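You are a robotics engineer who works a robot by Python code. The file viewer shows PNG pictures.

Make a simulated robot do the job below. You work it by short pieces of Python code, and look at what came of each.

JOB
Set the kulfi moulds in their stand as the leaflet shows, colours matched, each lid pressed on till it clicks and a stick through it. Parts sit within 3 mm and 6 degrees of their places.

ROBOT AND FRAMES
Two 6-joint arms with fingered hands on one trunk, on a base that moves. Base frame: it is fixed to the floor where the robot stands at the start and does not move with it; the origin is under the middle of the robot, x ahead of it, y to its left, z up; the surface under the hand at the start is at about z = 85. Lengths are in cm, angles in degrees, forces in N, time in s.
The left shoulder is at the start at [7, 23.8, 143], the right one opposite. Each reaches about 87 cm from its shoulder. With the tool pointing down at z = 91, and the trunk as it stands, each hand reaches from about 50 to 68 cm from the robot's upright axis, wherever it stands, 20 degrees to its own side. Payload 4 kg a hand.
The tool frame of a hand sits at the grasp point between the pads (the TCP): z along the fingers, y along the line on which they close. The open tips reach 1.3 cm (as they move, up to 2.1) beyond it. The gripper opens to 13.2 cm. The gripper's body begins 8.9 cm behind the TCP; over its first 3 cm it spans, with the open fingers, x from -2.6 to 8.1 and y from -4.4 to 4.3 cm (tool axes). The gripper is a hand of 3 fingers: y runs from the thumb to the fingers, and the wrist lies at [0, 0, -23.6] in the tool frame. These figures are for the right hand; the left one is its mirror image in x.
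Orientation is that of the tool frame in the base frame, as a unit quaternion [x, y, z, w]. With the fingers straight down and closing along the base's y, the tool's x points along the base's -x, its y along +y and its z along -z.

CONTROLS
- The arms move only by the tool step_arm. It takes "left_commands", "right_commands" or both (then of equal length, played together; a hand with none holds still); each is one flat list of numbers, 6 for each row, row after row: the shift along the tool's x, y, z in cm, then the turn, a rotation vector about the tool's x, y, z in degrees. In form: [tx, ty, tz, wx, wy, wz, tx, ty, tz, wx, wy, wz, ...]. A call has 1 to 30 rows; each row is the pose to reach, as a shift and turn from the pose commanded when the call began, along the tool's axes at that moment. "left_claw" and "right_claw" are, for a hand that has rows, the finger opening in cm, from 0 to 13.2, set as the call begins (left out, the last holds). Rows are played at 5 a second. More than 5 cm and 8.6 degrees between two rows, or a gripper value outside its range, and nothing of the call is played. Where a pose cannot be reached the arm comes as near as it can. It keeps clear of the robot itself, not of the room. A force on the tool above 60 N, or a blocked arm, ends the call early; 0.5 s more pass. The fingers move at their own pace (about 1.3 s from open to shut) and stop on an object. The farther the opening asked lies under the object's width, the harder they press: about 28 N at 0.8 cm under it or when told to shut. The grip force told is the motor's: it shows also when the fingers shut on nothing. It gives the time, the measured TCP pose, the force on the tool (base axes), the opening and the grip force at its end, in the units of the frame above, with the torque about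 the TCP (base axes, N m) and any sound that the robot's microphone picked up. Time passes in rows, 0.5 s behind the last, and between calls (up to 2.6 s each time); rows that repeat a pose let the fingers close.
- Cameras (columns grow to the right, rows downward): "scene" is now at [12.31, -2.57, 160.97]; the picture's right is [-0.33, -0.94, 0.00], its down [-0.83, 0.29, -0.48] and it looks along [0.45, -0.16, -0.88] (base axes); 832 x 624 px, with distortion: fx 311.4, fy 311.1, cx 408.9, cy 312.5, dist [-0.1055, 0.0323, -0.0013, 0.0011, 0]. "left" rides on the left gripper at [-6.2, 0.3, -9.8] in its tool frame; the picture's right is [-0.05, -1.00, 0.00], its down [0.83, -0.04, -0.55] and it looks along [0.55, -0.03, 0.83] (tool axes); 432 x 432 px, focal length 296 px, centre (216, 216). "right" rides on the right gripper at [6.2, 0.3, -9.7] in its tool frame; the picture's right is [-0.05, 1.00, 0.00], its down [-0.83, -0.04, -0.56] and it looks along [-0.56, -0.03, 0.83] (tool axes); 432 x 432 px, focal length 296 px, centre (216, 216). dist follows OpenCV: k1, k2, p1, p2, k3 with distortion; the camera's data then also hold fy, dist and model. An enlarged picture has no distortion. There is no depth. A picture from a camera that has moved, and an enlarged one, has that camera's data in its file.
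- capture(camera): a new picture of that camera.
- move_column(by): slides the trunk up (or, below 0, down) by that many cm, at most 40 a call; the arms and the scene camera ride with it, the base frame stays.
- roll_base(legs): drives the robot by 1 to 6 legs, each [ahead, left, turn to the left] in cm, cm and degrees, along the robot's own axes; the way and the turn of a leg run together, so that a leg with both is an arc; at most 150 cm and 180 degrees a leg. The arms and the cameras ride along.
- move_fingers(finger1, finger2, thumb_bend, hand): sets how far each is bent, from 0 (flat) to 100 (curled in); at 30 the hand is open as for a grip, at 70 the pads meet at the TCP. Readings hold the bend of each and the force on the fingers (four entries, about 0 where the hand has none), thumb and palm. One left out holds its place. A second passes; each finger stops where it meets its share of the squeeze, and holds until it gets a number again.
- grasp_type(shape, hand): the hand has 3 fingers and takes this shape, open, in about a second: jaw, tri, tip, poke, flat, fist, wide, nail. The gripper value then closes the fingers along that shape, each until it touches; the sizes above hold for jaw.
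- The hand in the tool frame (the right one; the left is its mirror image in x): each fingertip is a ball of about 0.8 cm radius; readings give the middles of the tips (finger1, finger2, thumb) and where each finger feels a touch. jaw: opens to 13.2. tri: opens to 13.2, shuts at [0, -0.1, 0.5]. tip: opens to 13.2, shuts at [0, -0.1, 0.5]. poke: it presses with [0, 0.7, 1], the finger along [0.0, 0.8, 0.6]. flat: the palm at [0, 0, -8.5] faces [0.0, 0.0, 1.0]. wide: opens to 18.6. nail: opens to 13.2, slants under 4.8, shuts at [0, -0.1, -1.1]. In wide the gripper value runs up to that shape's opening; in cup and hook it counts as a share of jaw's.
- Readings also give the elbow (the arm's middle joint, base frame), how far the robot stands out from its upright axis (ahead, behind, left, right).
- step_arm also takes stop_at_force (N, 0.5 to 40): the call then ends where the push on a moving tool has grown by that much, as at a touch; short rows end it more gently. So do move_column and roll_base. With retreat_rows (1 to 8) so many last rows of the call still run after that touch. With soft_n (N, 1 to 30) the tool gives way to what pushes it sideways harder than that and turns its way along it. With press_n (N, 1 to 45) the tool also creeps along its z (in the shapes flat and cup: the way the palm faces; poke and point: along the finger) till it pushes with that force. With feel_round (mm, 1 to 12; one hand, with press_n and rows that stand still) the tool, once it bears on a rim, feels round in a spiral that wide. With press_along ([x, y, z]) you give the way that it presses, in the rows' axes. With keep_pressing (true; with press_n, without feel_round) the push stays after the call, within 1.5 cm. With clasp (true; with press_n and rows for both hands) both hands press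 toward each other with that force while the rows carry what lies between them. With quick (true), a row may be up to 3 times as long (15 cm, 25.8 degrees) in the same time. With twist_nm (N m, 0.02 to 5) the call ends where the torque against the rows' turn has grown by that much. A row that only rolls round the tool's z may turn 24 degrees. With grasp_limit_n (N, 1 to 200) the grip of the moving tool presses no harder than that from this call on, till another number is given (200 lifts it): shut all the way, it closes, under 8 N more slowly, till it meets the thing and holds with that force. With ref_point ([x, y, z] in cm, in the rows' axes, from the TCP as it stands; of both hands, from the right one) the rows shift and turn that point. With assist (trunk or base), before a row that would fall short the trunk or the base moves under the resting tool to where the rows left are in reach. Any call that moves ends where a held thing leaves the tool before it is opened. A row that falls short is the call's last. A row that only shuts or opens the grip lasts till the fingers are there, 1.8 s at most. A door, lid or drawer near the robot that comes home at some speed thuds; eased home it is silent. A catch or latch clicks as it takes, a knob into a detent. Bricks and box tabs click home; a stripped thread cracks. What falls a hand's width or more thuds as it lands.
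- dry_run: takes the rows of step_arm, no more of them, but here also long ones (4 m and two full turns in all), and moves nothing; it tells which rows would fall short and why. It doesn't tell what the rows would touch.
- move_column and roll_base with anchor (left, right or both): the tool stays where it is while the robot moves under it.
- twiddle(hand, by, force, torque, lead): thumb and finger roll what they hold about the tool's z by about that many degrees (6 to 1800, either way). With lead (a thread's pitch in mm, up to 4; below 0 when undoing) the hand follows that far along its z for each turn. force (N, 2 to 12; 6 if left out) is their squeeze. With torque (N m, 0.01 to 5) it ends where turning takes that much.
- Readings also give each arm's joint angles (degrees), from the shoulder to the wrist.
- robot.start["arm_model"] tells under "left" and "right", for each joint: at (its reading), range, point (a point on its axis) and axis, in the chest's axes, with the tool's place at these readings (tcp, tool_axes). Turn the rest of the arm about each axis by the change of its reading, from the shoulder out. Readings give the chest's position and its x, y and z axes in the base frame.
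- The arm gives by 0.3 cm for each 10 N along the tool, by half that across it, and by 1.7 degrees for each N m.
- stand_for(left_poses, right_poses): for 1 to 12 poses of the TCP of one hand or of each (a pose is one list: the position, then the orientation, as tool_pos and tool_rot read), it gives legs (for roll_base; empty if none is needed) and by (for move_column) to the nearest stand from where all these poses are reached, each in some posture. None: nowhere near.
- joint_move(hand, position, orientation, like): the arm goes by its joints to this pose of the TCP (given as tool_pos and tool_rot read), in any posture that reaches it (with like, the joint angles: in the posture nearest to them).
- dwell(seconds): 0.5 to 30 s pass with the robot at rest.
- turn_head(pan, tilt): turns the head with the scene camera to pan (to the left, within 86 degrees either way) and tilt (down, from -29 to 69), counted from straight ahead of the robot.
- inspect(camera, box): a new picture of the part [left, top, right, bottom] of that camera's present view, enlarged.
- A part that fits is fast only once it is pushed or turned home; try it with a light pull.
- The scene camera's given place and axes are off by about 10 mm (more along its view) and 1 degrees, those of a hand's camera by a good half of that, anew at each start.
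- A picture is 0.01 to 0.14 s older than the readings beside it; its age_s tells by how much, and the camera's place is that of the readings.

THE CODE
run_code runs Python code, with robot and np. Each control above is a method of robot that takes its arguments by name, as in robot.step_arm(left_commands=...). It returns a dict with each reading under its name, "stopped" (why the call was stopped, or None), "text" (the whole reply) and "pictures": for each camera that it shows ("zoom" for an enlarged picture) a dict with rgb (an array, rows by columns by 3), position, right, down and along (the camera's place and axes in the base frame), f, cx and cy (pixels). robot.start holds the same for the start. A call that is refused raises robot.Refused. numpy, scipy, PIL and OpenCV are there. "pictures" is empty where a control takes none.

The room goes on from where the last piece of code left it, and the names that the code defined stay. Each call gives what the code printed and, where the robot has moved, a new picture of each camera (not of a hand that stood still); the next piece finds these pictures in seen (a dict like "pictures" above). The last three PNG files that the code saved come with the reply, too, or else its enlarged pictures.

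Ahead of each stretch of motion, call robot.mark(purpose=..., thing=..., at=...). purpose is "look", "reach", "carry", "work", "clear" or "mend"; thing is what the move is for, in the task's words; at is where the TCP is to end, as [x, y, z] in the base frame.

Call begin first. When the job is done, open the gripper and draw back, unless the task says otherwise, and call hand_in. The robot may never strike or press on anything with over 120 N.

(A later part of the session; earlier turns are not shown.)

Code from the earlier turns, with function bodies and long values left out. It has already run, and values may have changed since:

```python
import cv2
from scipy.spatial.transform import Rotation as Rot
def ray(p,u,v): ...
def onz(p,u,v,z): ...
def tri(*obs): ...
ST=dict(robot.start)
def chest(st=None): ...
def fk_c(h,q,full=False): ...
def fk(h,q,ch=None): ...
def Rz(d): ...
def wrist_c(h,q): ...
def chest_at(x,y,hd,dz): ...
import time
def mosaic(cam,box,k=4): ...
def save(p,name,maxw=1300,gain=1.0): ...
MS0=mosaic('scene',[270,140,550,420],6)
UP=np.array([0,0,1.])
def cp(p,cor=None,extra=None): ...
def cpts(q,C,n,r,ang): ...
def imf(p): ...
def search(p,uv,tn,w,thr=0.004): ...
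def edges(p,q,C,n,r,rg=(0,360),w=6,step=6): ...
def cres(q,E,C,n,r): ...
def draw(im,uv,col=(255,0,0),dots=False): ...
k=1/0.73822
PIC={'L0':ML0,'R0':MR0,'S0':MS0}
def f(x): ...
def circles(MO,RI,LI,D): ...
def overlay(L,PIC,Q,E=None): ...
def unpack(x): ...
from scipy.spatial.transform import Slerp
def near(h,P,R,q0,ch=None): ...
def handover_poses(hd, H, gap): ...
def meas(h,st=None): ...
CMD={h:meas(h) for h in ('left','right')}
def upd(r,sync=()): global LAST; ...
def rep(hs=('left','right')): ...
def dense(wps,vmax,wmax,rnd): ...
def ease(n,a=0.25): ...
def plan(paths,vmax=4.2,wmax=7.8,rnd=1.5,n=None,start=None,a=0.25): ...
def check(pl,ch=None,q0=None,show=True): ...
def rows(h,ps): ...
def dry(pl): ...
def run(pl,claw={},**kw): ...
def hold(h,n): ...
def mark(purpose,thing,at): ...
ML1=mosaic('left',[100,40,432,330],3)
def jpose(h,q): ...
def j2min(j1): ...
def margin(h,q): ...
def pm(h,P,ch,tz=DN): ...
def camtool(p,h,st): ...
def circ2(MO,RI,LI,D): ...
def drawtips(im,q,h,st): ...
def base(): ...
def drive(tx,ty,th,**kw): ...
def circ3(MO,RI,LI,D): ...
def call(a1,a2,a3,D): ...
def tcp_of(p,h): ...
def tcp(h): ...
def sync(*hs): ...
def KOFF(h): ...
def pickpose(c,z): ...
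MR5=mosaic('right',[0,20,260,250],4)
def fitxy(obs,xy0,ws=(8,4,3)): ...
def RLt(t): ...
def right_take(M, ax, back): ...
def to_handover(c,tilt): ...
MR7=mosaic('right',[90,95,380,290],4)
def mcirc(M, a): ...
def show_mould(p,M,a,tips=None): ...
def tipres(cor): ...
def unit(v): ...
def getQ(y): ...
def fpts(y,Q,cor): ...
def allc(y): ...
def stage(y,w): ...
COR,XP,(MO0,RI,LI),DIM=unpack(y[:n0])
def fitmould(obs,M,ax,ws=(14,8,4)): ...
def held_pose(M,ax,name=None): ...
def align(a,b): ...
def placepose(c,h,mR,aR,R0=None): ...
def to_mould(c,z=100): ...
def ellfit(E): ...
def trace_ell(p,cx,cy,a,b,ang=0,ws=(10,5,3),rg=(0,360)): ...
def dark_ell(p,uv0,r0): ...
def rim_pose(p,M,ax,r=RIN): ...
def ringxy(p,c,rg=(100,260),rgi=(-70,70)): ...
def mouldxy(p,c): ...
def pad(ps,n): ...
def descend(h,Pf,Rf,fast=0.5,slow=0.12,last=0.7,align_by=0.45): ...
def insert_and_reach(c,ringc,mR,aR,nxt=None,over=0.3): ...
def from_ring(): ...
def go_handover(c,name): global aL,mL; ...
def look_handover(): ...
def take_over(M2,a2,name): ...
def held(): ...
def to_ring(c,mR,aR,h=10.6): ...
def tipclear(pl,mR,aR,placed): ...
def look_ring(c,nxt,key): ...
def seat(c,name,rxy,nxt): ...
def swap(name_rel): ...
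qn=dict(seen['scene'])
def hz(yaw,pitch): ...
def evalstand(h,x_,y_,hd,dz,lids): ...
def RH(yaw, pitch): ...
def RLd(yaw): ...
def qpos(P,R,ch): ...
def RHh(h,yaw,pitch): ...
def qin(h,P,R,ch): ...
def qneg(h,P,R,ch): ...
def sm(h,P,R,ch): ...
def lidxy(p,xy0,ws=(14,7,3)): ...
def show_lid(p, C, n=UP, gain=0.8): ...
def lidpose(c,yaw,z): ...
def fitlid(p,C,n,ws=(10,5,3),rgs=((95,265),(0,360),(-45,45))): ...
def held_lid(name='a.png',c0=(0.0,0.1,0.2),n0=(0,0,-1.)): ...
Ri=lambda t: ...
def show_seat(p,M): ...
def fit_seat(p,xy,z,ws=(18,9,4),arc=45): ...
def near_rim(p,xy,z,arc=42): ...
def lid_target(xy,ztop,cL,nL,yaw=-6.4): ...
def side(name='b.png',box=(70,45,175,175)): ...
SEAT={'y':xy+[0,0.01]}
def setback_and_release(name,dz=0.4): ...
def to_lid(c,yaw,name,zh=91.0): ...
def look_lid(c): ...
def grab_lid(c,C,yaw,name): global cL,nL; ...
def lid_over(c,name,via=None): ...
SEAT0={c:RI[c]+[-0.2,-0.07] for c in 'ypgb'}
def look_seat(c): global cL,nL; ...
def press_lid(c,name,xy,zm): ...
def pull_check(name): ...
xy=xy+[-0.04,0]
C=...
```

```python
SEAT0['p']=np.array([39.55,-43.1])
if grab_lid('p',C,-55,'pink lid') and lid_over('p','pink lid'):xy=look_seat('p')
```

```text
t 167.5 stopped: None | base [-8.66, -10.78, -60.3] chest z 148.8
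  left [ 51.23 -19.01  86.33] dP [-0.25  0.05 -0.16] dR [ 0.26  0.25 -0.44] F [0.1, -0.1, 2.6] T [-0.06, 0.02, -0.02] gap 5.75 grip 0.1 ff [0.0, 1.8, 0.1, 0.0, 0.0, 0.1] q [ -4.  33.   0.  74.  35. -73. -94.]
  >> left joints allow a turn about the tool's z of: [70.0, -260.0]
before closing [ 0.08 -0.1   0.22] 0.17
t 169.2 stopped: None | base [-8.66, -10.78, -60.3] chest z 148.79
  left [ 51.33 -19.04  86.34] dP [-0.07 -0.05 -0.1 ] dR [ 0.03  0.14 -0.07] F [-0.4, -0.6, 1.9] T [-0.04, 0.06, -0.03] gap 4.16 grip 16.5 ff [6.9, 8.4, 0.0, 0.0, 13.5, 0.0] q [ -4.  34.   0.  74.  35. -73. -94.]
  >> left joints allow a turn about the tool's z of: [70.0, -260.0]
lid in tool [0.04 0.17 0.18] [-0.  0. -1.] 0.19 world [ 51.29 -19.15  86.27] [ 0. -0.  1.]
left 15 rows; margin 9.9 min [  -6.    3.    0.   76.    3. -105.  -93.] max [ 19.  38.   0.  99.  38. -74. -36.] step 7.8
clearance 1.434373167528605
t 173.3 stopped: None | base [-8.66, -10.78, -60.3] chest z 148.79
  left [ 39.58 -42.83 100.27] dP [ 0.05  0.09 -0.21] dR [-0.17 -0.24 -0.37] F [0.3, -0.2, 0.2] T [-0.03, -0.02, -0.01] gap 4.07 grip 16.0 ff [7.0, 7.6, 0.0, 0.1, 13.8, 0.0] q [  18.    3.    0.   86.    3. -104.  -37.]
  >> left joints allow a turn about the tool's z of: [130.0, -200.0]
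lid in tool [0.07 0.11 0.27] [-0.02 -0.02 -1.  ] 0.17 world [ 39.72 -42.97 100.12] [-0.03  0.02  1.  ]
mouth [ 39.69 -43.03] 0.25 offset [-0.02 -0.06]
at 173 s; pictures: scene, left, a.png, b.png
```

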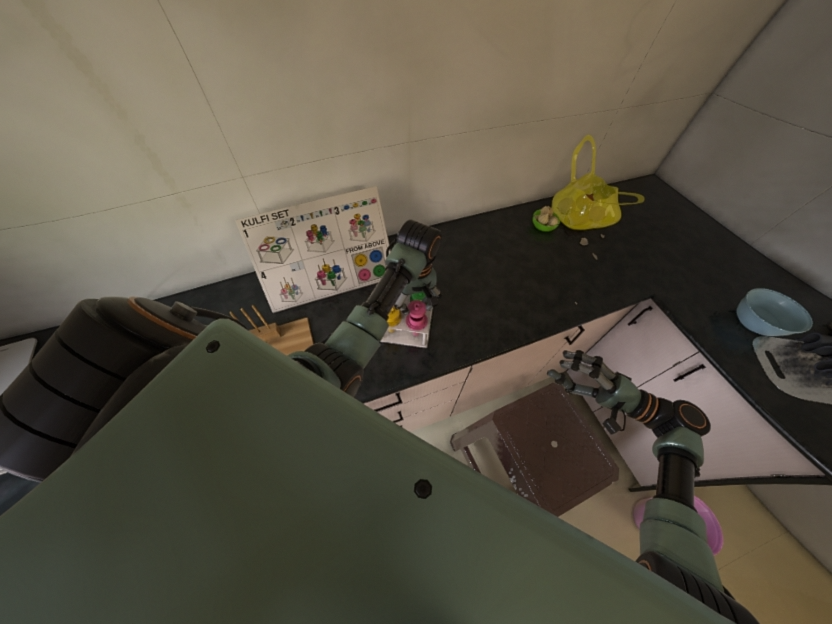

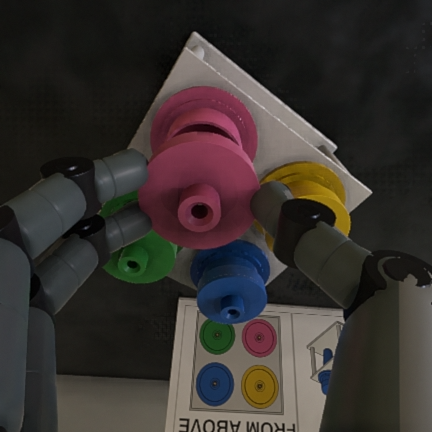

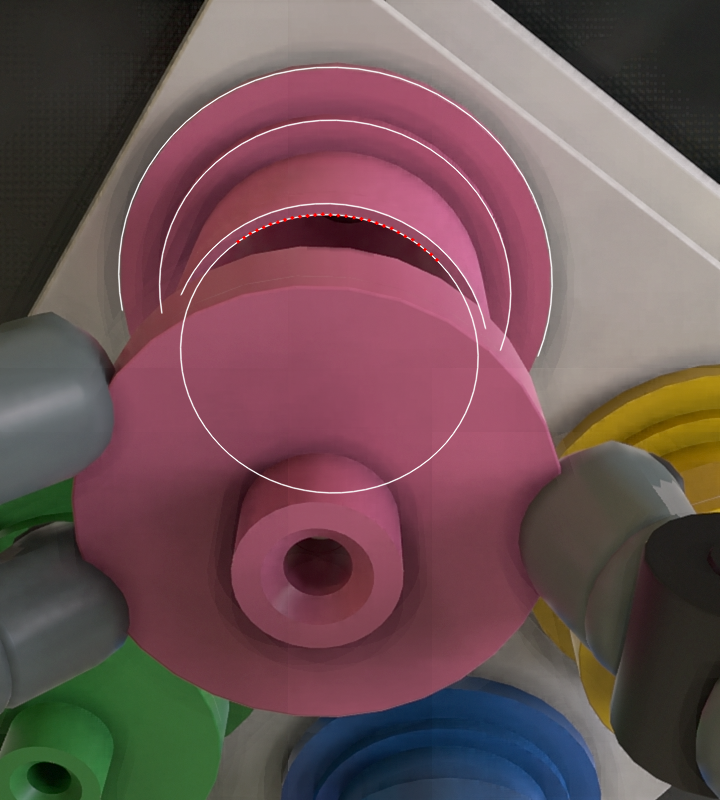

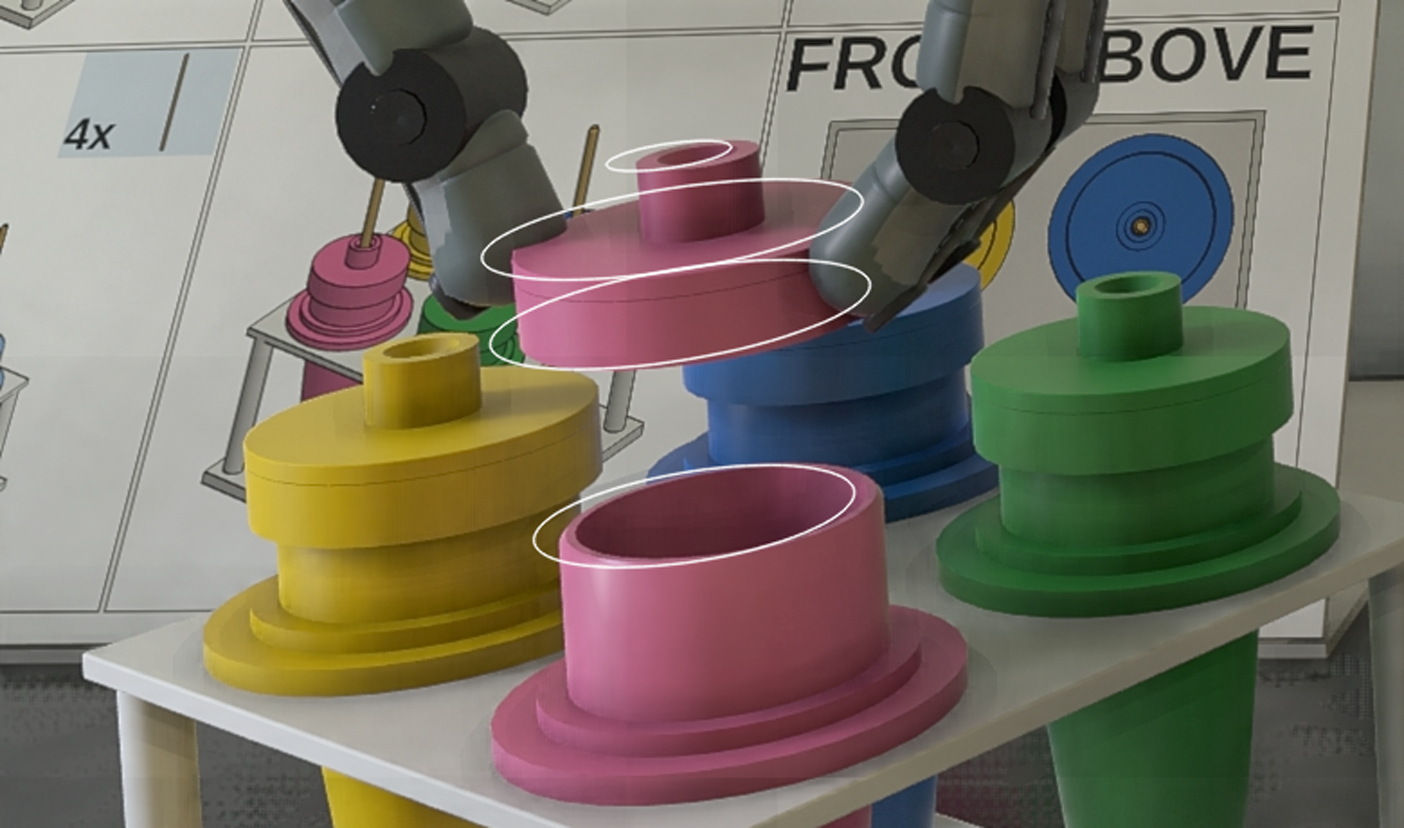

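```python
SEAT['p']=xy
if press_lid('p','pink lid',xy,96.15):pull_check('pink lid')
else:side('a.png')
```

```text
left 18 rows; margin 12.1 min [  19.    3.    0.   76.    3. -103.  -37.] max [ 20.   3.   0.  84.   3. -97. -37.] step 1.6
t 177.6 stopped: stopped in row 18 (left hand): the force on the tool changed by as much as was asked; the commanded pose now lies on the row's line, as far along as the tool got | base [-8.66, -10.78, -60.3] chest z 148.78
  left [ 39.55 -42.88  96.78] dP [0. 0. 0.] dR [0. 0. 0.] F [-0.5, 0.2, 3.2] T [0.05, -0.01, 0.0] gap 4.07 grip 15.8 ff [7.3, 8.4, 0.0, 0.0, 15.4, 0.1] q [ 19.   3.   0.  78.   4. -98. -37.]
  >> left joints allow a turn about the tool's z of: [130.0, -200.0] | heard: snap | stopped in row 18 (left hand): the force on the tool changed by as much as was asked; the commanded pose now lies on the row's line, as far along as the tool got
lid in tool [0.06 0.11 0.23] [-0.02 -0.02 -1.  ] 0.15 world [ 39.63 -43.13  96.64] [0. 0. 1.]
t 178.2 stopped: None | base [-8.66, -10.78, -60.3] chest z 148.78
  left [ 39.47 -42.88  97.01] dP [-0.12  0.14 -0.3 ] dR [ 0.07 -0.03  0.01] F [0.8, -0.1, -0.8] T [-0.01, -0.04, 0.02] gap 4.06 grip 15.9 ff [7.0, 8.1, 0.0, 0.0, 14.3, 0.1] q [ 19.   3.   0.  78.   4. -99. -36.]
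  >> left joints allow a turn about the tool's z of: [130.0, -200.0]
at 178 s; pictures: scene, left, a.png
```

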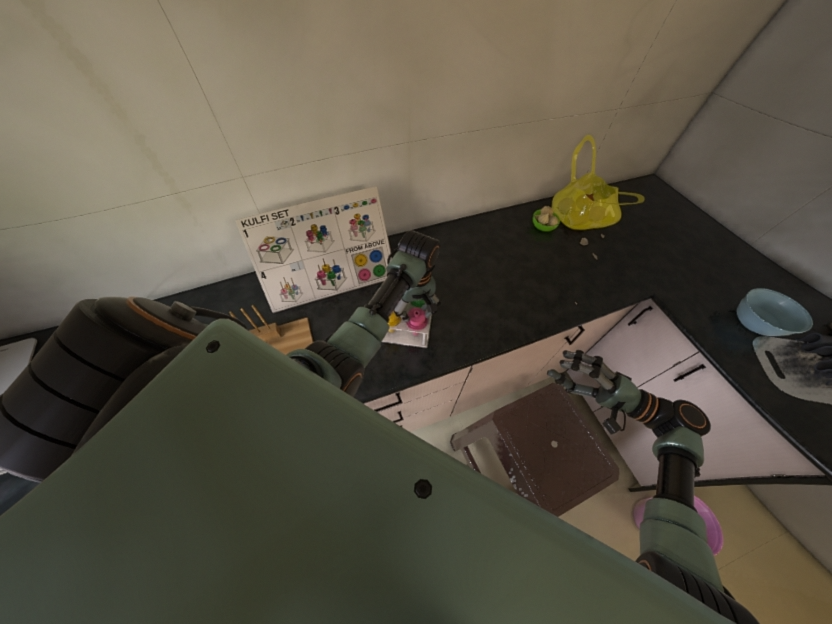

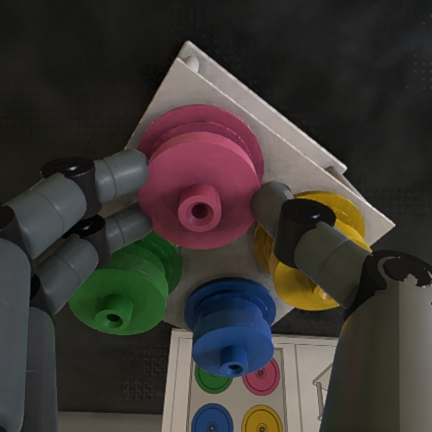

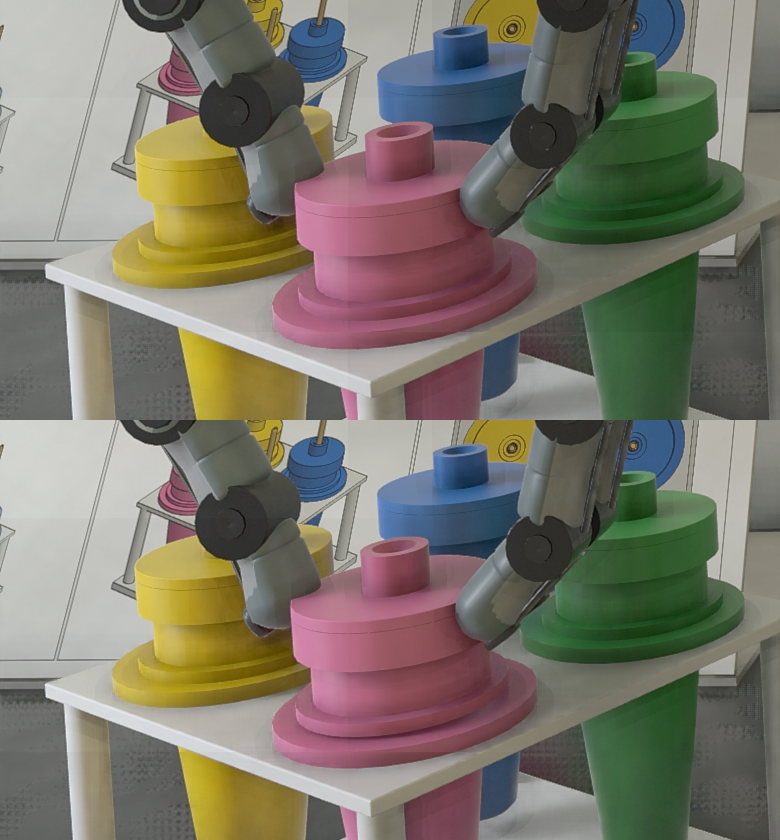

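```python
setback_and_release('pink lid',0.3)
ps=mosaic('right',[20,0,175,185],6);PIC['R20']=ps;save(np.rot90(ps['rgb']).copy(),'a.png',gain=1.4)
# stick measures from the close left views
q=cp(ML1);print(ML1['rgb'].shape,onz(q,635,533,101.5))
def stickline(name,pts):
    return pts
print(tri((cp(ML1),635,532),(cp(MS0),214*k,597*k)))
for i,(uv7,uvs) in enumerate(zip([(341,359),(333,395),(323,436),(313,481)],((214,597),(270,589),(325,580),(380,572)))):
    print(tri((cp(MR7),*uv7),(cp(MS0),uvs[0]*k,uvs[1]*k)))
print(XP['h1'],XP['h2'],XP['h3'],XP['k1'],XP['k2'])
save(cv2.resize(ML1['rgb'][250:570,470:760],None,fx=3,fy=3,interpolation=cv2.INTER_CUBIC),'b.png')
```

```text
t 178.8 stopped: None | base [-8.66, -10.78, -60.3] chest z 148.79
  left [ 39.49 -42.88  96.78] dP [-0.21 -0.02  0.03] dR [-0.18  0.02  0.01] F [0.4, -0.2, 1.4] T [0.04, -0.04, -0.03] gap 4.07 grip 15.6 ff [7.2, 8.3, 0.0, 0.0, 14.6, 0.1] q [ 19.   3.   0.  78.   4. -98. -37.]
  >> left joints allow a turn about the tool's z of: [130.0, -200.0]
t 180.0 stopped: None | base [-8.66, -10.78, -60.3] chest z 148.79
  left [ 39.48 -42.86  96.73] dP [-0.22 -0.   -0.02] dR [-0.18  0.02  0.01] F [-0.6, -0.1, -0.1] T [0.02, 0.02, 0.0] gap 5.74 grip 0.1 ff [0.0, 0.1, 0.1, 0.1, 0.0, 0.0] q [ 19.   3.   0.  78.   4. -98. -37.]
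  >> left joints allow a turn about the tool's z of: [130.0, -200.0]
(870, 995, 3) [ 62.18   3.68 101.5 ]
(array([ 62.34,   3.76, 101.72]), [0.02, 0.02])
(array([ 62.37,   3.75, 101.68]), [0.01, 0.01])
(array([ 61.82,   0.78, 101.71]), [0.01, 0.01])
(array([ 61.35,  -2.16, 101.69]), [0.0, 0.0])
(array([ 60.81,  -5.12, 101.71]), [0.01, 0.01])
[62.4   3.83 89.86] [61.88  0.89 89.86] [61.37 -2.08 89.86] [64.17  5.51 89.86] [61.25  5.98 89.85]
at 180 s; pictures: scene, left, a.png, b.png
```

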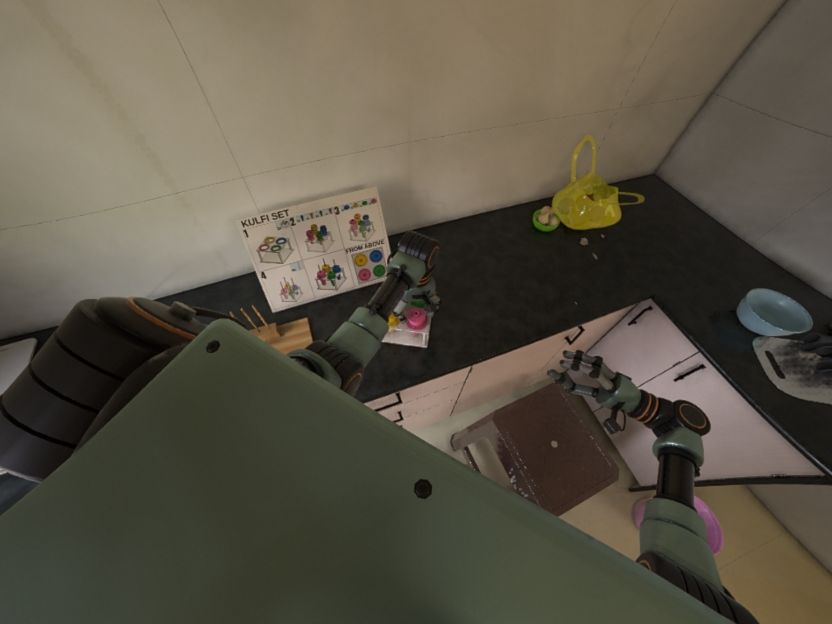

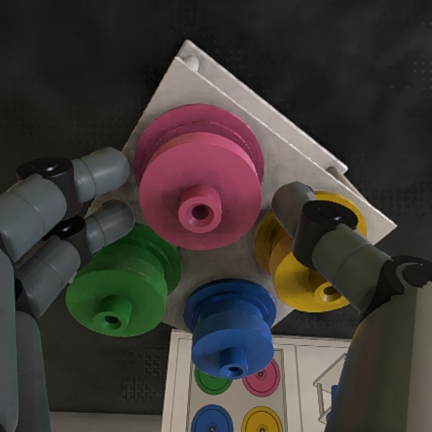

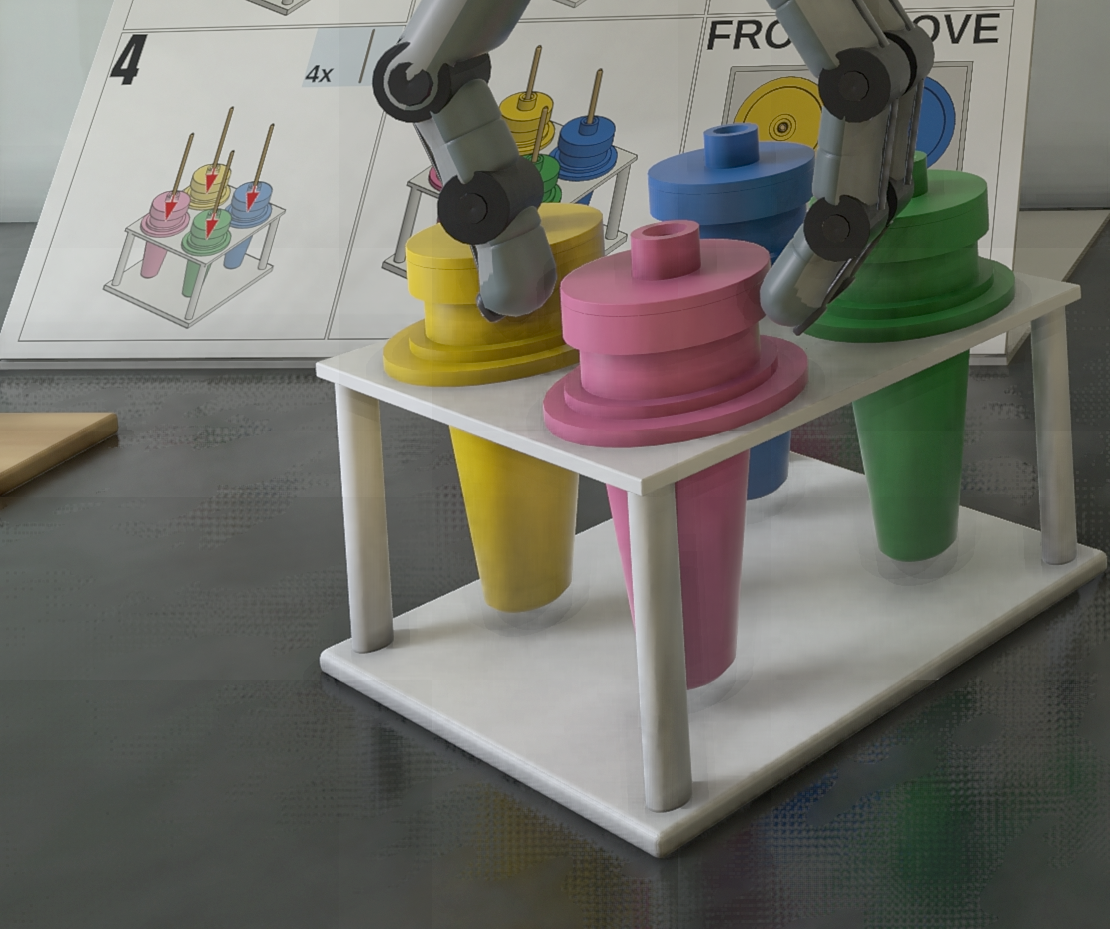

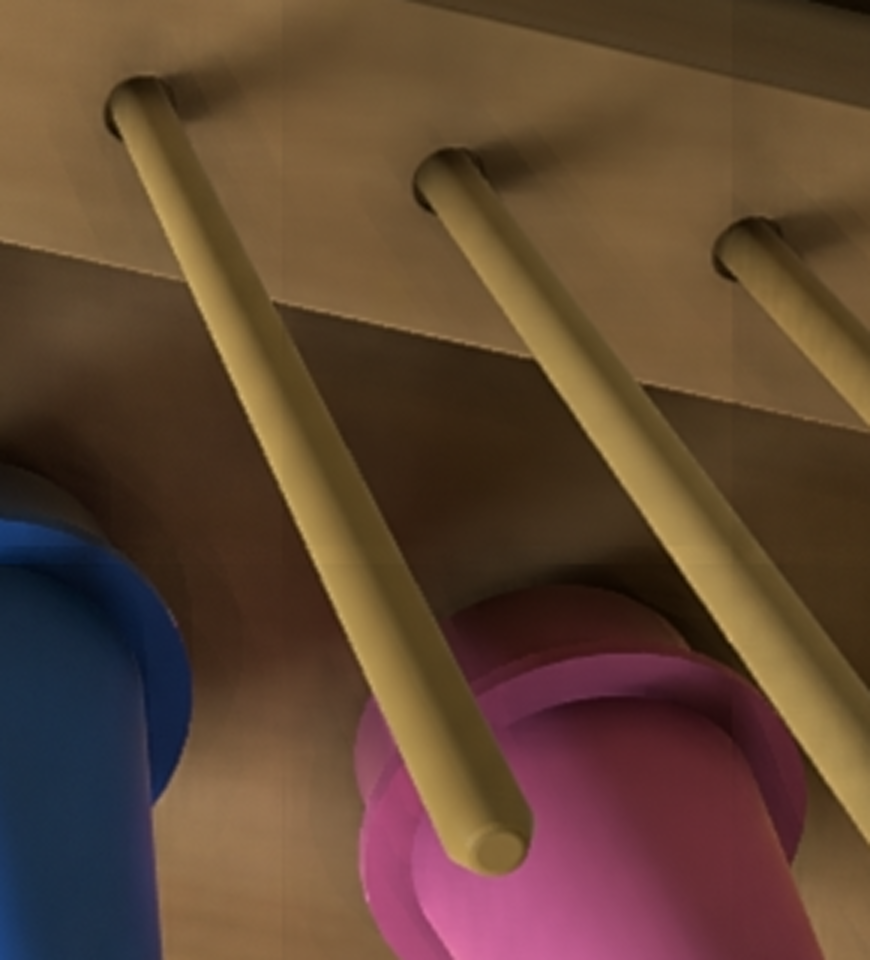

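```python
STK=np.array([[62.36,3.76,101.72],[61.83,0.79,101.72],[61.35,-2.16,101.72],[60.81,-5.12,101.72]])
q5=cp(MR5)
for uv in ((383,25),(425,186)):print('holder foot',onz(q5,*uv,85.05))
o,d=ray(q5,637,192);print('top corner at y=34',o+d*(34-o[1])/d[1])
HOLE={'y':np.array([44.15,-37.35]),'b':np.array([50.03,-41.95]),'g':np.array([45.45,-47.68]),'p':np.array([39.62,-43.08])}
PIT=10
RC={yw:RH(yw,PIT) for yw in range(-130,-29,5)}
res=[];t0=time.time()
for x_ in (-27,-24,-21,-18,-15,-12):
 for y_ in (-23,-20,-17,-14,-11,-8):
  for hd in (-40,-35,-30,-25,-20):
   for dz in (-10,-15,-20,-25):
    ch=chest_at(x_,y_,hd,dz)
    pk={yw:min(sm('left',np.r_[STK[i][:2],z],RC[yw],ch) for i,z in ((0,99.6),(0,105.5),(3,105.5),(3,99.6))) for yw in (-45,-50,-55,-60)}
    if max(pk.values())<8:continue
    pc={yw:min(sm('left',np.r_[HOLE[c],z],RC[yw],ch) for c,z in (('p',100),('p',112.5),('y',112.5),('g',112.5),('g',100),('b',100),('b',112.5))) for yw in (-80,-85,-90,-95,-100)}
    res.append((min(max(pk.values()),max(pc.values())),(x_,y_,hd),dz,pk,pc))
res.sort(key=lambda r:-r[0]);print(time.time()-t0)
for r in res[:10]+[r for r in res if r[2]>=-15][:4]+[r for r in res if r[1][0]>=-18][:4]:print(round(r[0]),r[1],r[2],'pick',{a:int(b) for a,b in r[3].items()},'place',{a:int(b) for a,b in r[4].items()})
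```

```text
holder foot [45.55 36.05 85.05]
holder foot [53.36 35.3  85.05]
top corner at y=34 [53.96 34.   97.38]
5.468052864074707
14 (-24, -17, -25) -25 pick {-45: 13, -50: 13, -55: 11, -60: -99} place {-80: 11, -85: 14, -90: 9, -95: -99, -100: -99}
14 (-21, -23, -20) -25 pick {-45: 13, -50: 14, -55: 8, -60: -99} place {-80: 8, -85: 11, -90: 13, -95: 11, -100: -99}
13 (-24, -23, -20) -25 pick {-45: 13, -50: 4, -55: -99, -60: -99} place {-80: 12, -85: 14, -90: 8, -95: -99, -100: -99}
13 (-24, -20, -25) -25 pick {-45: 12, -50: 13, -55: 5, -60: -99} place {-80: 14, -85: 17, -90: 12, -95: 2, -100: -99}
13 (-27, -14, -30) -25 pick {-45: 12, -50: 13, -55: 7, -60: -99} place {-80: 15, -85: 9, -90: -99, -95: -99, -100: -99}
13 (-21, -17, -25) -25 pick {-45: 8, -50: 10, -55: 10, -60: 12} place {-80: 7, -85: 10, -90: 12, -95: 12, -100: 2}
13 (-24, -11, -30) -25 pick {-45: 8, -50: 10, -55: 11, -60: 12} place {-80: 11, -85: 14, -90: 8, -95: -99, -100: -99}
13 (-27, -17, -25) -25 pick {-45: 14, -50: 7, -55: -99, -60: -99} place {-80: 12, -85: 3, -90: -99, -95: -99, -100: -99}
12 (-21, -23, -20) -20 pick {-45: 12, -50: 11, -55: -99, -60: -99} place {-80: 7, -85: 10, -90: 12, -95: 5, -100: -99}
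12 (-27, -11, -30) -25 pick {-45: 15, -50: 14, -55: 11, -60: -99} place {-80: 11, -85: 1, -90: -99, -95: -99, -100: -99}
10 (-21, -23, -20) -15 pick {-45: 11, -50: -99, -55: -99, -60: -99} place {-80: 7, -85: 9, -90: 7, -95: -99, -100: -99}
10 (-24, -17, -25) -15 pick {-45: 10, -50: 5, -55: -99, -60: -99} place {-80: 9, -85: 1, -90: -99, -95: -99, -100: -99}
10 (-24, -11, -30) -15 pick {-45: 8, -50: 8, -55: 9, -60: -99} place {-80: 9, -85: -99, -90: -99, -95: -99, -100: -99}
10 (-18, -23, -20) -15 pick {-45: 8, -50: 9, -55: 6, -60: -99} place {-80: 5, -85: 7, -90: 9, -95: 10, -100: -99}
12 (-18, -23, -20) -25 pick {-45: 9, -50: 10, -55: 11, -60: 11} place {-80: 4, -85: 7, -90: 10, -95: 12, -100: 14}
11 (-18, -23, -20) -20 pick {-45: 8, -50: 9, -55: 11, -60: 4} place {-80: 5, -85: 7, -90: 9, -95: 11, -100: 10}
11 (-18, -20, -20) -25 pick {-45: 12, -50: 11, -55: 12, -60: 13} place {-80: 0, -85: 3, -90: 6, -95: 9, -100: 11}
10 (-18, -23, -20) -15 pick {-45: 8, -50: 9, -55: 6, -60: -99} place {-80: 5, -85: 7, -90: 9, -95: 10, -100: -99}
at 180 s; pictures: none, as the robot has not moved
```

```python
qn2=dict(seen['scene'])
print('stool foot',onz(qn2,452,447,0),[tri((qn2,495,413),(qn,497,392))])
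for uv in ((495,413),(556,383),(619,466),(555,516)):print([onz(qn2,*uv,z)[:2] for z in (25,40)])
print('basin',onz(qn2,635,515,10),onz(qn2,720,555,10))
ST3=(-20.5,-16.5,-25);DZ3=-23;ch3=chest_at(*ST3,DZ3);YP,YS=-53,-93
def armpts(h,q,ch):
    p,r,pts,axs=fk_c(h,q,True);return ch[0]+pts@ch[1].T
for n,P,yw in [('s1',np.r_[STK[0][:2],99.7],YP),('s1hi',np.r_[STK[0][:2],106],YP),('s4',np.r_[STK[3][:2],99.7],YP),('mid',np.array([52,-18,111]),-72)]+[(c+str(z),np.r_[HOLE[c],z],YS) for c in 'gbpy' for z in (100,112.5)]:
    R=RH(yw,PIT);q=qneg('left',P,R,ch3)
    if q is None:print(n,None);continue
    a=armpts('left',q,ch3);print(n,np.round(q).astype(int),round(margin('left',q)),'elbow',a[2],'wrist',a[4])
```

```text
stool foot [ 14.17 -50.82   0.  ] [(array([  9.61, -50.62,  77.09]), [1.52, 1.52])]
[array([ 15.21, -71.26]), array([ 13.72, -65.77])]
[array([  12.16, -106.12]), array([ 10.99, -96.96])]
[array([ -30.93, -104.89]), array([-27.56, -95.86])]
[array([-30.91, -67.83]), array([-27.54, -62.7 ])]
basin [ -52.58 -104.68   10.  ] [ -79.61 -124.46   10.  ]
s1 [ 26  52   0  58 121 -55  12] 43 elbow [ 16.43  20.4  103.7 ] wrist [ 48.05  22.55 103.97]
s1hi [ 28  57   0  64 118 -54  22] 46 elbow [ 16.67  21.85 105.85] wrist [ 48.04  22.56 110.27]
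s4 [ 22  47   0  73 108 -45  25] 56 elbow [ 15.38  18.56 100.7 ] wrist [ 46.51  13.66 103.99]
mid [ 32  40   0  90  96 -61  44] 54 elbow [ 18.25  14.42 100.76] wrist [ 44.53   4.33 115.29]
g100 [ 48  -3   0  54  73 -70  17] 15 elbow [ 18.28 -10.15 100.73] wrist [ 46.39 -24.33 104.31]
g112.5 [ 56  -3   0  63  68 -75  33] 17 elbow [ 20.36 -11.24 104.35] wrist [ 46.4  -24.32 116.81]
b100 [ 53   5   0  44  80 -73  11] 24 elbow [ 21.47  -7.08 103.21] wrist [ 50.98 -18.59 104.3 ]
b112.5 [ 60   5   0  55  76 -78  28] 26 elbow [ 23.12  -7.61 106.43] wrist [ 50.98 -18.58 116.8 ]
p100 [ 33  -1   0  81  71 -74  28] 13 elbow [13.28 -6.84 94.64] wrist [ 40.56 -19.73 104.3 ]
p112.5 [ 43  -1   0  87  67 -80  44] 15 elbow [17.09 -8.68 98.61] wrist [ 40.57 -19.72 116.8 ]
y100 [ 36   8   0  74  81 -76  24] 24 elbow [16.67 -2.59 96.14] wrist [ 45.1  -13.99 104.3 ]
y112.5 [ 46   9   0  81  78 -80  41] 26 elbow [ 20.2   -3.73 100.09] wrist [ 45.1  -13.97 116.8 ]
at 180 s; pictures: none, as the robot has not moved
```

```python
def hand_spheres(g):
    t=g/2+0.8;S=[]
    for x_,sg in ((1.2,1),(-1.2,1),(0,-1)):
        J=[np.array([x_,sg*t,0.45]),np.array([x_,sg*(t+1.75),-1.0]),np.array([x_,sg*(4.6+0.25*g),-4.2]),np.array([x_,sg*3.5,-9])]
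        for a,b,r0,r1 in zip(J[:-1],J[1:],(0.9,1.2,1.25),(1.2,1.25,1.2)):
            for s in np.linspace(0,1,4):S.append(np.r_[a+(b-a)*s,r0+(r1-r0)*s])
    for y_ in (-1.7,0,1.7):
        for z_ in (-11.2,-13):S.append([0,y_,z_,2.9])
    S+=[[0,0,-16,3.6],[0,0,-19,3.8],[0,0,-23.6,5.5],[-6.6,0,-10.6,2.2]]
    return np.array(S)
def segd(X,a,b):
    t=np.clip((X-a)@(b-a)/((b-a)@(b-a)),0,1);return np.linalg.norm(X-(a+t[:,None]*(b-a)),axis=1)
def cyld(X,c,r,ztop):return np.hypot(np.maximum(0,np.linalg.norm(X[:,:2]-c,axis=1)-r),np.maximum(0,X[:,2]-ztop))
LEAFN=np.cross(np.array([63.3,-47.8,85.5])-[69.45,-6.5,85.5],np.array([69.5,-45.2,117])-[63.3,-47.8,85.5]);LEAFN=unit(LEAFN)*np.sign(-LEAFN[0])
def room(X,sticks,placed):
    d={}
    for i in sticks:d['s%d'%i]=segd(X,STK[i]*[1,1,0]+[0,0,86],STK[i])-0.25
    for c in 'ypgb':
        d['lid'+c]=np.minimum(cyld(X,HOLE[c],2.5,96.65),cyld(X,HOLE[c],0.8,97.65))
        if c in placed:d['st'+c]=segd(X,np.r_[HOLE[c],97],np.r_[HOLE[c],102.4])-0.25
    d['stand']=cyld(X,np.array([44.8,-42.5]),10,93.7);d['block']=cyld(X,np.array([61.6,-0.7]),7,89.9)
    d['leaf']=np.where((X[:,1]<0)&(X[:,1]>-54)&(X[:,2]<123),(X-[69.45,-6.5,85.5])@LEAFN,99)
    d['holder']=np.linalg.norm(np.maximum(0,np.maximum(np.array([43,33.5,0])-X,X-[57,60,108])),axis=1)
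    d['counter']=np.hypot(np.maximum(0,32.2+0.15*X[:,1]-X[:,0]),np.maximum(0,X[:,2]-85.9))
    return d
def clearance(ps,g,sticks=(0,1,2,3),placed='',ch=None,stick=None,q0=None):
    S=hand_spheres(g);best={};q=np.array(ST['left_joint angles']) if q0 is None else q0
    for i,(P,R) in enumerate(ps):
        X=P+S[:,:3]@R.T;r=S[:,3]
        q=near('left',P,R,q,ch)
        if q is not None:
            a=armpts('left',q,ch or chest());F=np.array([a[2]+(a[4]-a[2])*s for s in np.linspace(0,0.85,6)]);X=np.vstack([X,F]);r=np.r_[r,[6.5,6,5.5,5,5,5]]
        for n,v in room(X,sticks,placed).items():
            m=(v-r).min()
            if m<best.get(n,(99,0))[0]:best[n]=(round(float(m),1),i)
        if stick is not None:
            X=P+np.array([stick[0]+(stick[1]-stick[0])*s for s in np.linspace(0,1,16)])@R.T
            for n,v in room(X,sticks,placed).items():
                m=v.min()-0.25
                if m<best.get('*'+n,(99,0))[0]:best['*'+n]=(round(float(m),1),i)
    return dict(sorted(best.items(),key=lambda a:a[1][0])[:5])
ST3=(-22.5,-11,-30)
for dz in (-20,-23,-26):
    ch=chest_at(*ST3,dz)
    print(dz,{yw:round(min(sm('left',np.r_[STK[i][:2],z],RC[yw],ch) for i,z in ((0,99.6),(0,105.5),(3,105.5),(3,99.6)))) for yw in (-45,-50,-55,-60)},{yw:round(min(sm('left',np.r_[HOLE[c],z],RC[yw],ch) for c in 'pygb' for z in (100,112.5))) for yw in (-75,-80,-85,-90,-95)})
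sync('left');P,R=CMD['left'];b=base();B2=np.r_[b[:2],0]
Pf=B2+Rz(b[2])@[66,20,111];Rf=RH(b[2]-45,PIT)
qa=near('left',P+[0,0,4.5],R,np.array(ST['left_joint angles']));qb=qneg('left',Pf,Rf,chest());print(qa,qb)
wp=[(P+[0,0,4.5],R)]
for t in (0.25,0.5,0.75):
    Pj,Rj=fk('left',qa+(qb-qa)*t);wp.append(((P+[0,0,4.5])*(1-t)+Pf*t,Rj))
wp.append((Pf,Rf))
pl=plan({'left':wp},vmax=3,wmax=7.5,rnd=1.0);check(pl);dry(pl);print(clearance(pl['left'][2:],5.8))
```

```text
-20 {-45: 8, -50: 8, -55: 8, -60: 10} {-75: 5, -80: 8, -85: 11, -90: 9, -95: -99}
-23 {-45: 6, -50: 8, -55: 9, -60: 10} {-75: 5, -80: 8, -85: 12, -90: 12, -95: 1}
-26 {-45: 4, -50: 7, -55: 9, -60: 10} {-75: 6, -80: 9, -85: 12, -90: 14, -95: 7}
[  20.99    3.23    0.     83.5     3.6  -105.97  -36.21] [ 15.72  15.73   0.    70.37  94.9  -50.47   4.01]
left 20 rows; margin 9.8 min [  16.    3.    0.   70.    3. -105.  -36.] max [ 21.  20.   0.  85.  95. -50.   4.] step 9.5
every row is in reach
left fingertips at the last pose, as now bent (base frame): [[44.6, -59.9, 111.9], [44.7, -59.5, 109.5], [37.5, -57.6, 110.8]]
{'lidp': (2.9, 0), 'lidy': (3.3, 0), 'lidg': (3.5, 0), 'stand': (5.7, 0), 'lidb': (7.8, 0)}
at 180 s; pictures: scene
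```

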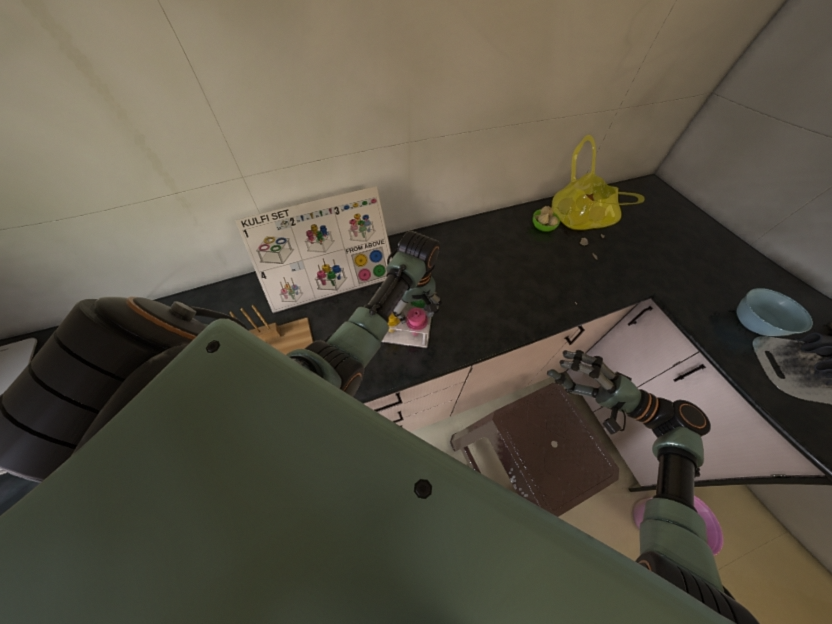

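```python
mark('clear','pink lid',Pf);run(pl);rep(['left'])
if not ST['stopped']:
    mark('reach','sticks',[44.7,-26.7,111])
    drive(*ST3);rep()
    if not ST['stopped']:
        ch=chest();ch=(ch[0]+[0,0,-29.8],ch[1])
        print([(h,np.round(q),round(margin(h,q))) for h in ('left','right') for q in [near(h,*meas(h),np.array(ST[h+'_joint angles']),ch)] if q is not None])
```

```text
t 184.5 stopped: None | base [-8.66, -10.78, -60.3] chest z 148.79
  left [ 41.37 -58.18 110.78] dP [-0.04  0.02 -0.22] dR [0.19 0.04 0.07] F [0.0, 0.2, 0.9] T [0.01, 0.03, 0.01] gap 5.74 grip 0.1 ff [0.0, 0.1, 0.0, 0.0, 0.1, 0.1] q [ 16.  16.   0.  70.  95. -50.   4.]
  >> left joints allow a turn about the tool's z of: [170.0, -170.0]
t 186.5 stopped: None | base [-21.84, -10.86, -30.2] chest z 148.73
  left [ 45.07 -26.92 110.52] dP [0. 0. 0.] dR [0. 0. 0.] F [0.1, -0.5, 0.0] T [-0.03, -0.01, 0.01] gap 5.74 grip 0.1 ff [0.0, 0.0, 0.0, 0.0, 0.0, 0.0] q [ 16.  16.   0.  70.  95. -50.   4.]
  right [ 14.33 -43.54 109.95] dP [0. 0. 0.] dR [0. 0. 0.] F [0.1, -0.1, -0.3] T [0.0, -0.01, 0.02] gap 5.19 grip 0.0 ff [0.1, 0.1, 0.0, 0.0, 0.1, 0.0] q [  14.   12.    0.   65.  101.  -95. -101.]
[('left', array([ 31.,  26.,   0., 102.,  73., -63.,  59.]), 39), ('right', array([ 23.,  23.,   0., 106., 112., -84., -52.]), 31)]
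at 186 s; pictures: scene, right, left
```

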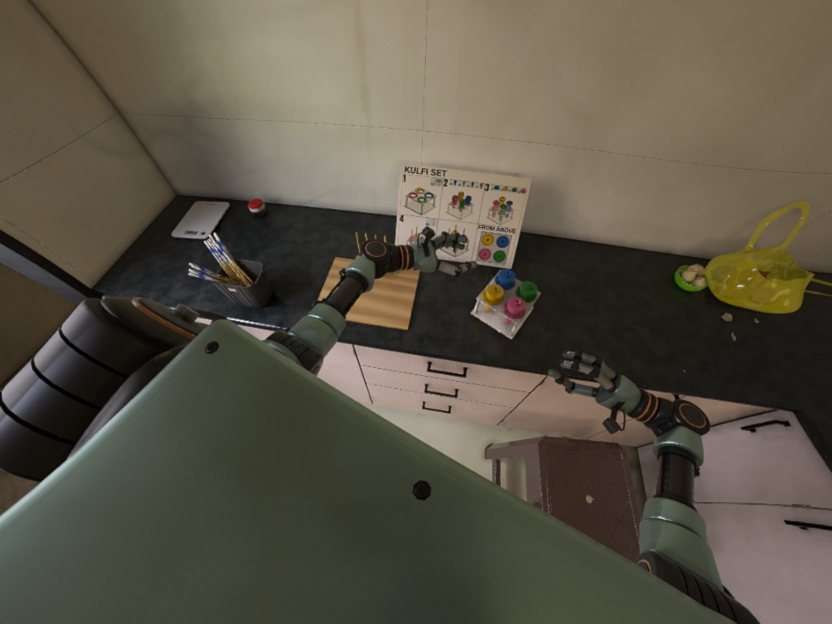

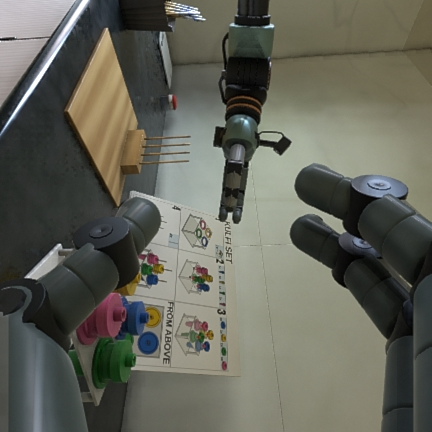

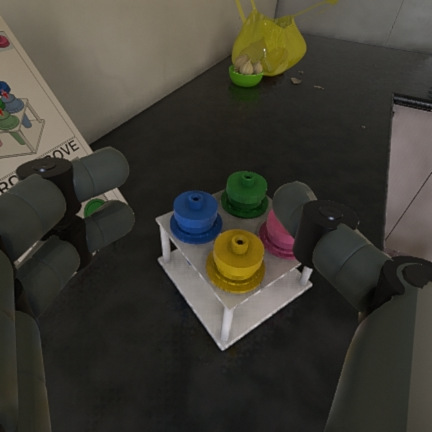

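```python
qn3=dict(seen['scene'])
X1=tri((qn2,495,413),(qn3,541,437));X2=tri((qn2,556,383),(qn3,622,444));print(X1,X2,onz(qn3,487,456,0))
a=armpts('right',near('right',*meas('right'),np.array(ST['right_joint angles']),ch),ch);print('right elbow',a[2]);a=armpts('left',near('left',*meas('left'),np.array(ST['left_joint angles']),ch),ch);print('left elbow',a[2])
if max(X1[0][2],X2[0][2])<78:
    mark('reach','sticks',[45,-26.9,110.5])
    upd(robot.move_column(by=-29.5,anchor='both'),sync=('left','right'));rep()
```

```text
(array([ 12.79, -60.79,  51.68]), [0.71, 0.71]) (array([  9.82, -87.76,  55.05]), [0.01, 0.01]) [ 13.44 -51.64   0.  ]
right elbow [-21.76 -52.66  92.98]
left elbow [18.01  9.6  95.63]
t 191.3 stopped: None | base [-21.86, -10.85, -30.2] chest z 119.57
  left [ 44.81 -26.88 110.92] dP [0. 0. 0.] dR [0. 0. 0.] F [-0.5, 0.0, -0.3] T [0.01, -0.01, 0.0] gap 5.74 grip 0.1 ff [0.1, 0.1, 0.1, 0.0, 0.0, 0.1] q [ 30.  26.   0. 103.  73. -62.  59.]
  right [ 14.16 -43.5  110.29] dP [0. 0. 0.] dR [0. 0. 0.] F [-0.3, 0.4, 0.0] T [0.0, -0.01, 0.01] gap 5.19 grip 0.0 ff [0.0, 0.0, 0.1, 0.0, 0.0, 0.1] q [ 22.  23.   0. 107. 112. -84. -52.]
at 191 s; pictures: scene
```

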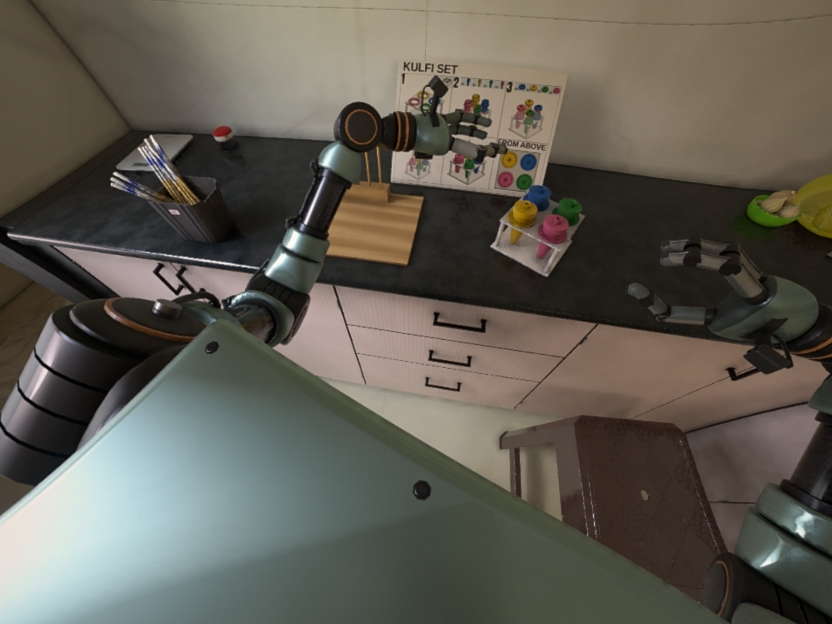

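```python
ML21=mosaic('left',[150,160,310,300],5);MS21=mosaic('scene',[485,175,600,270],6);PIC.update(L21=ML21,S21=MS21)
ZL=96.55
for c in 'bgy':
    C,n,e=fitlid(ML21,np.r_[HOLE[c],ZL],UP,ws=(14,7,3),rgs=((0,360),(0,360),(-60,60)));print(c,'left cam',C,n,e)
for c in 'bgyp':
    C,n,e=fitlid(MS21,np.r_[HOLE[c],ZL],UP,ws=(8,4,2),rgs=((0,360),(0,360),(-60,60)));print(c,'scene',C,n,e)
YP,YS=-56,-88;SG=np.array([0,-0.05,0.45])
def stickpose(i,back=0,z=99.45,xy=None):
    R=RH(YP,PIT);X=np.r_[STK[i][:2] if xy is None else xy,z];return X-R@SG-back*hz(YP,0),R
sync('left');P,R=CMD['left'];Pf,Rf=stickpose(0,3.5);sl=Slerp([0,1],Rot.from_matrix([R,Rf]));Ri=lambda t:sl(t).as_matrix()
wp=[(np.array([51,-5,107.5]),Ri(0.6)),(np.array([55.5,7.2,102.5]),Ri(0.95)),(Pf,Rf)]
pl=plan({'left':wp},vmax=3,wmax=7,rnd=1.2);ok=check(pl);r=dry(pl);print(clearance(pl['left'],2.0))
```

```text
b left cam [ 50.13 -41.86  96.44] [-0. -0.  1.] 0.26
g left cam [ 45.43 -47.59  96.48] [ 0. -0.  1.] 0.26
y left cam [ 44.24 -37.34  96.38] [ 0.   -0.01  1.  ] 0.3
b scene [ 49.92 -41.78  96.55] [ 0. -0.  1.] 0.28
g scene [ 45.19 -47.5   96.58] [ 0. -0.  1.] 0.23
y scene [ 44.04 -37.23  96.56] [ 0.   -0.01  1.  ] 0.24
p scene [ 37.25 -41.51  98.49] [0.06 0.   1.  ] 0.52
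left unreachable [ 51.38  -3.99 107.05]
left hand would fall short: row 10, 11, 12, 13, 14, 15 (row 10: joint 4 at its end (1 is at the shoulder); short by 1.0 cm and 1.0 degrees; another posture of the arm reaches the last pose; with assist the robot looks for a place from which the rows are in reach)
left fingertips at the last pose, as now bent (base frame): [[63.3, 8.5, 100.6], [63.2, 8.9, 98.2], [57.0, 4.6, 99.4]]
Traceback (most recent call last):
  File "code88", line 13, in <module>
    pl=plan({'left':wp},vmax=3,wmax=7,rnd=1.2);ok=check(pl);r=dry(pl);print(clearance(pl['left'],2.0))
                                                                            ~~~~~~~~~^^^^^^^^^^^^^^^^
  File "code85", line 31, in clearance
    q=near('left',P,R,q,ch)
  File "code15", line 7, in near
    return min(s,key=lambda q:np.abs(q-q0)[[4,5]].sum())
  File "code15", line 7, in <lambda>
    return min(s,key=lambda q:np.abs(q-q0)[[4,5]].sum())
                                     ~^~~
TypeError: unsupported operand type(s) for -: 'float' and 'NoneType'
at 191 s; pictures: scene, 732_zoom.png, 733_zoom.png, 734_zoom.png
```

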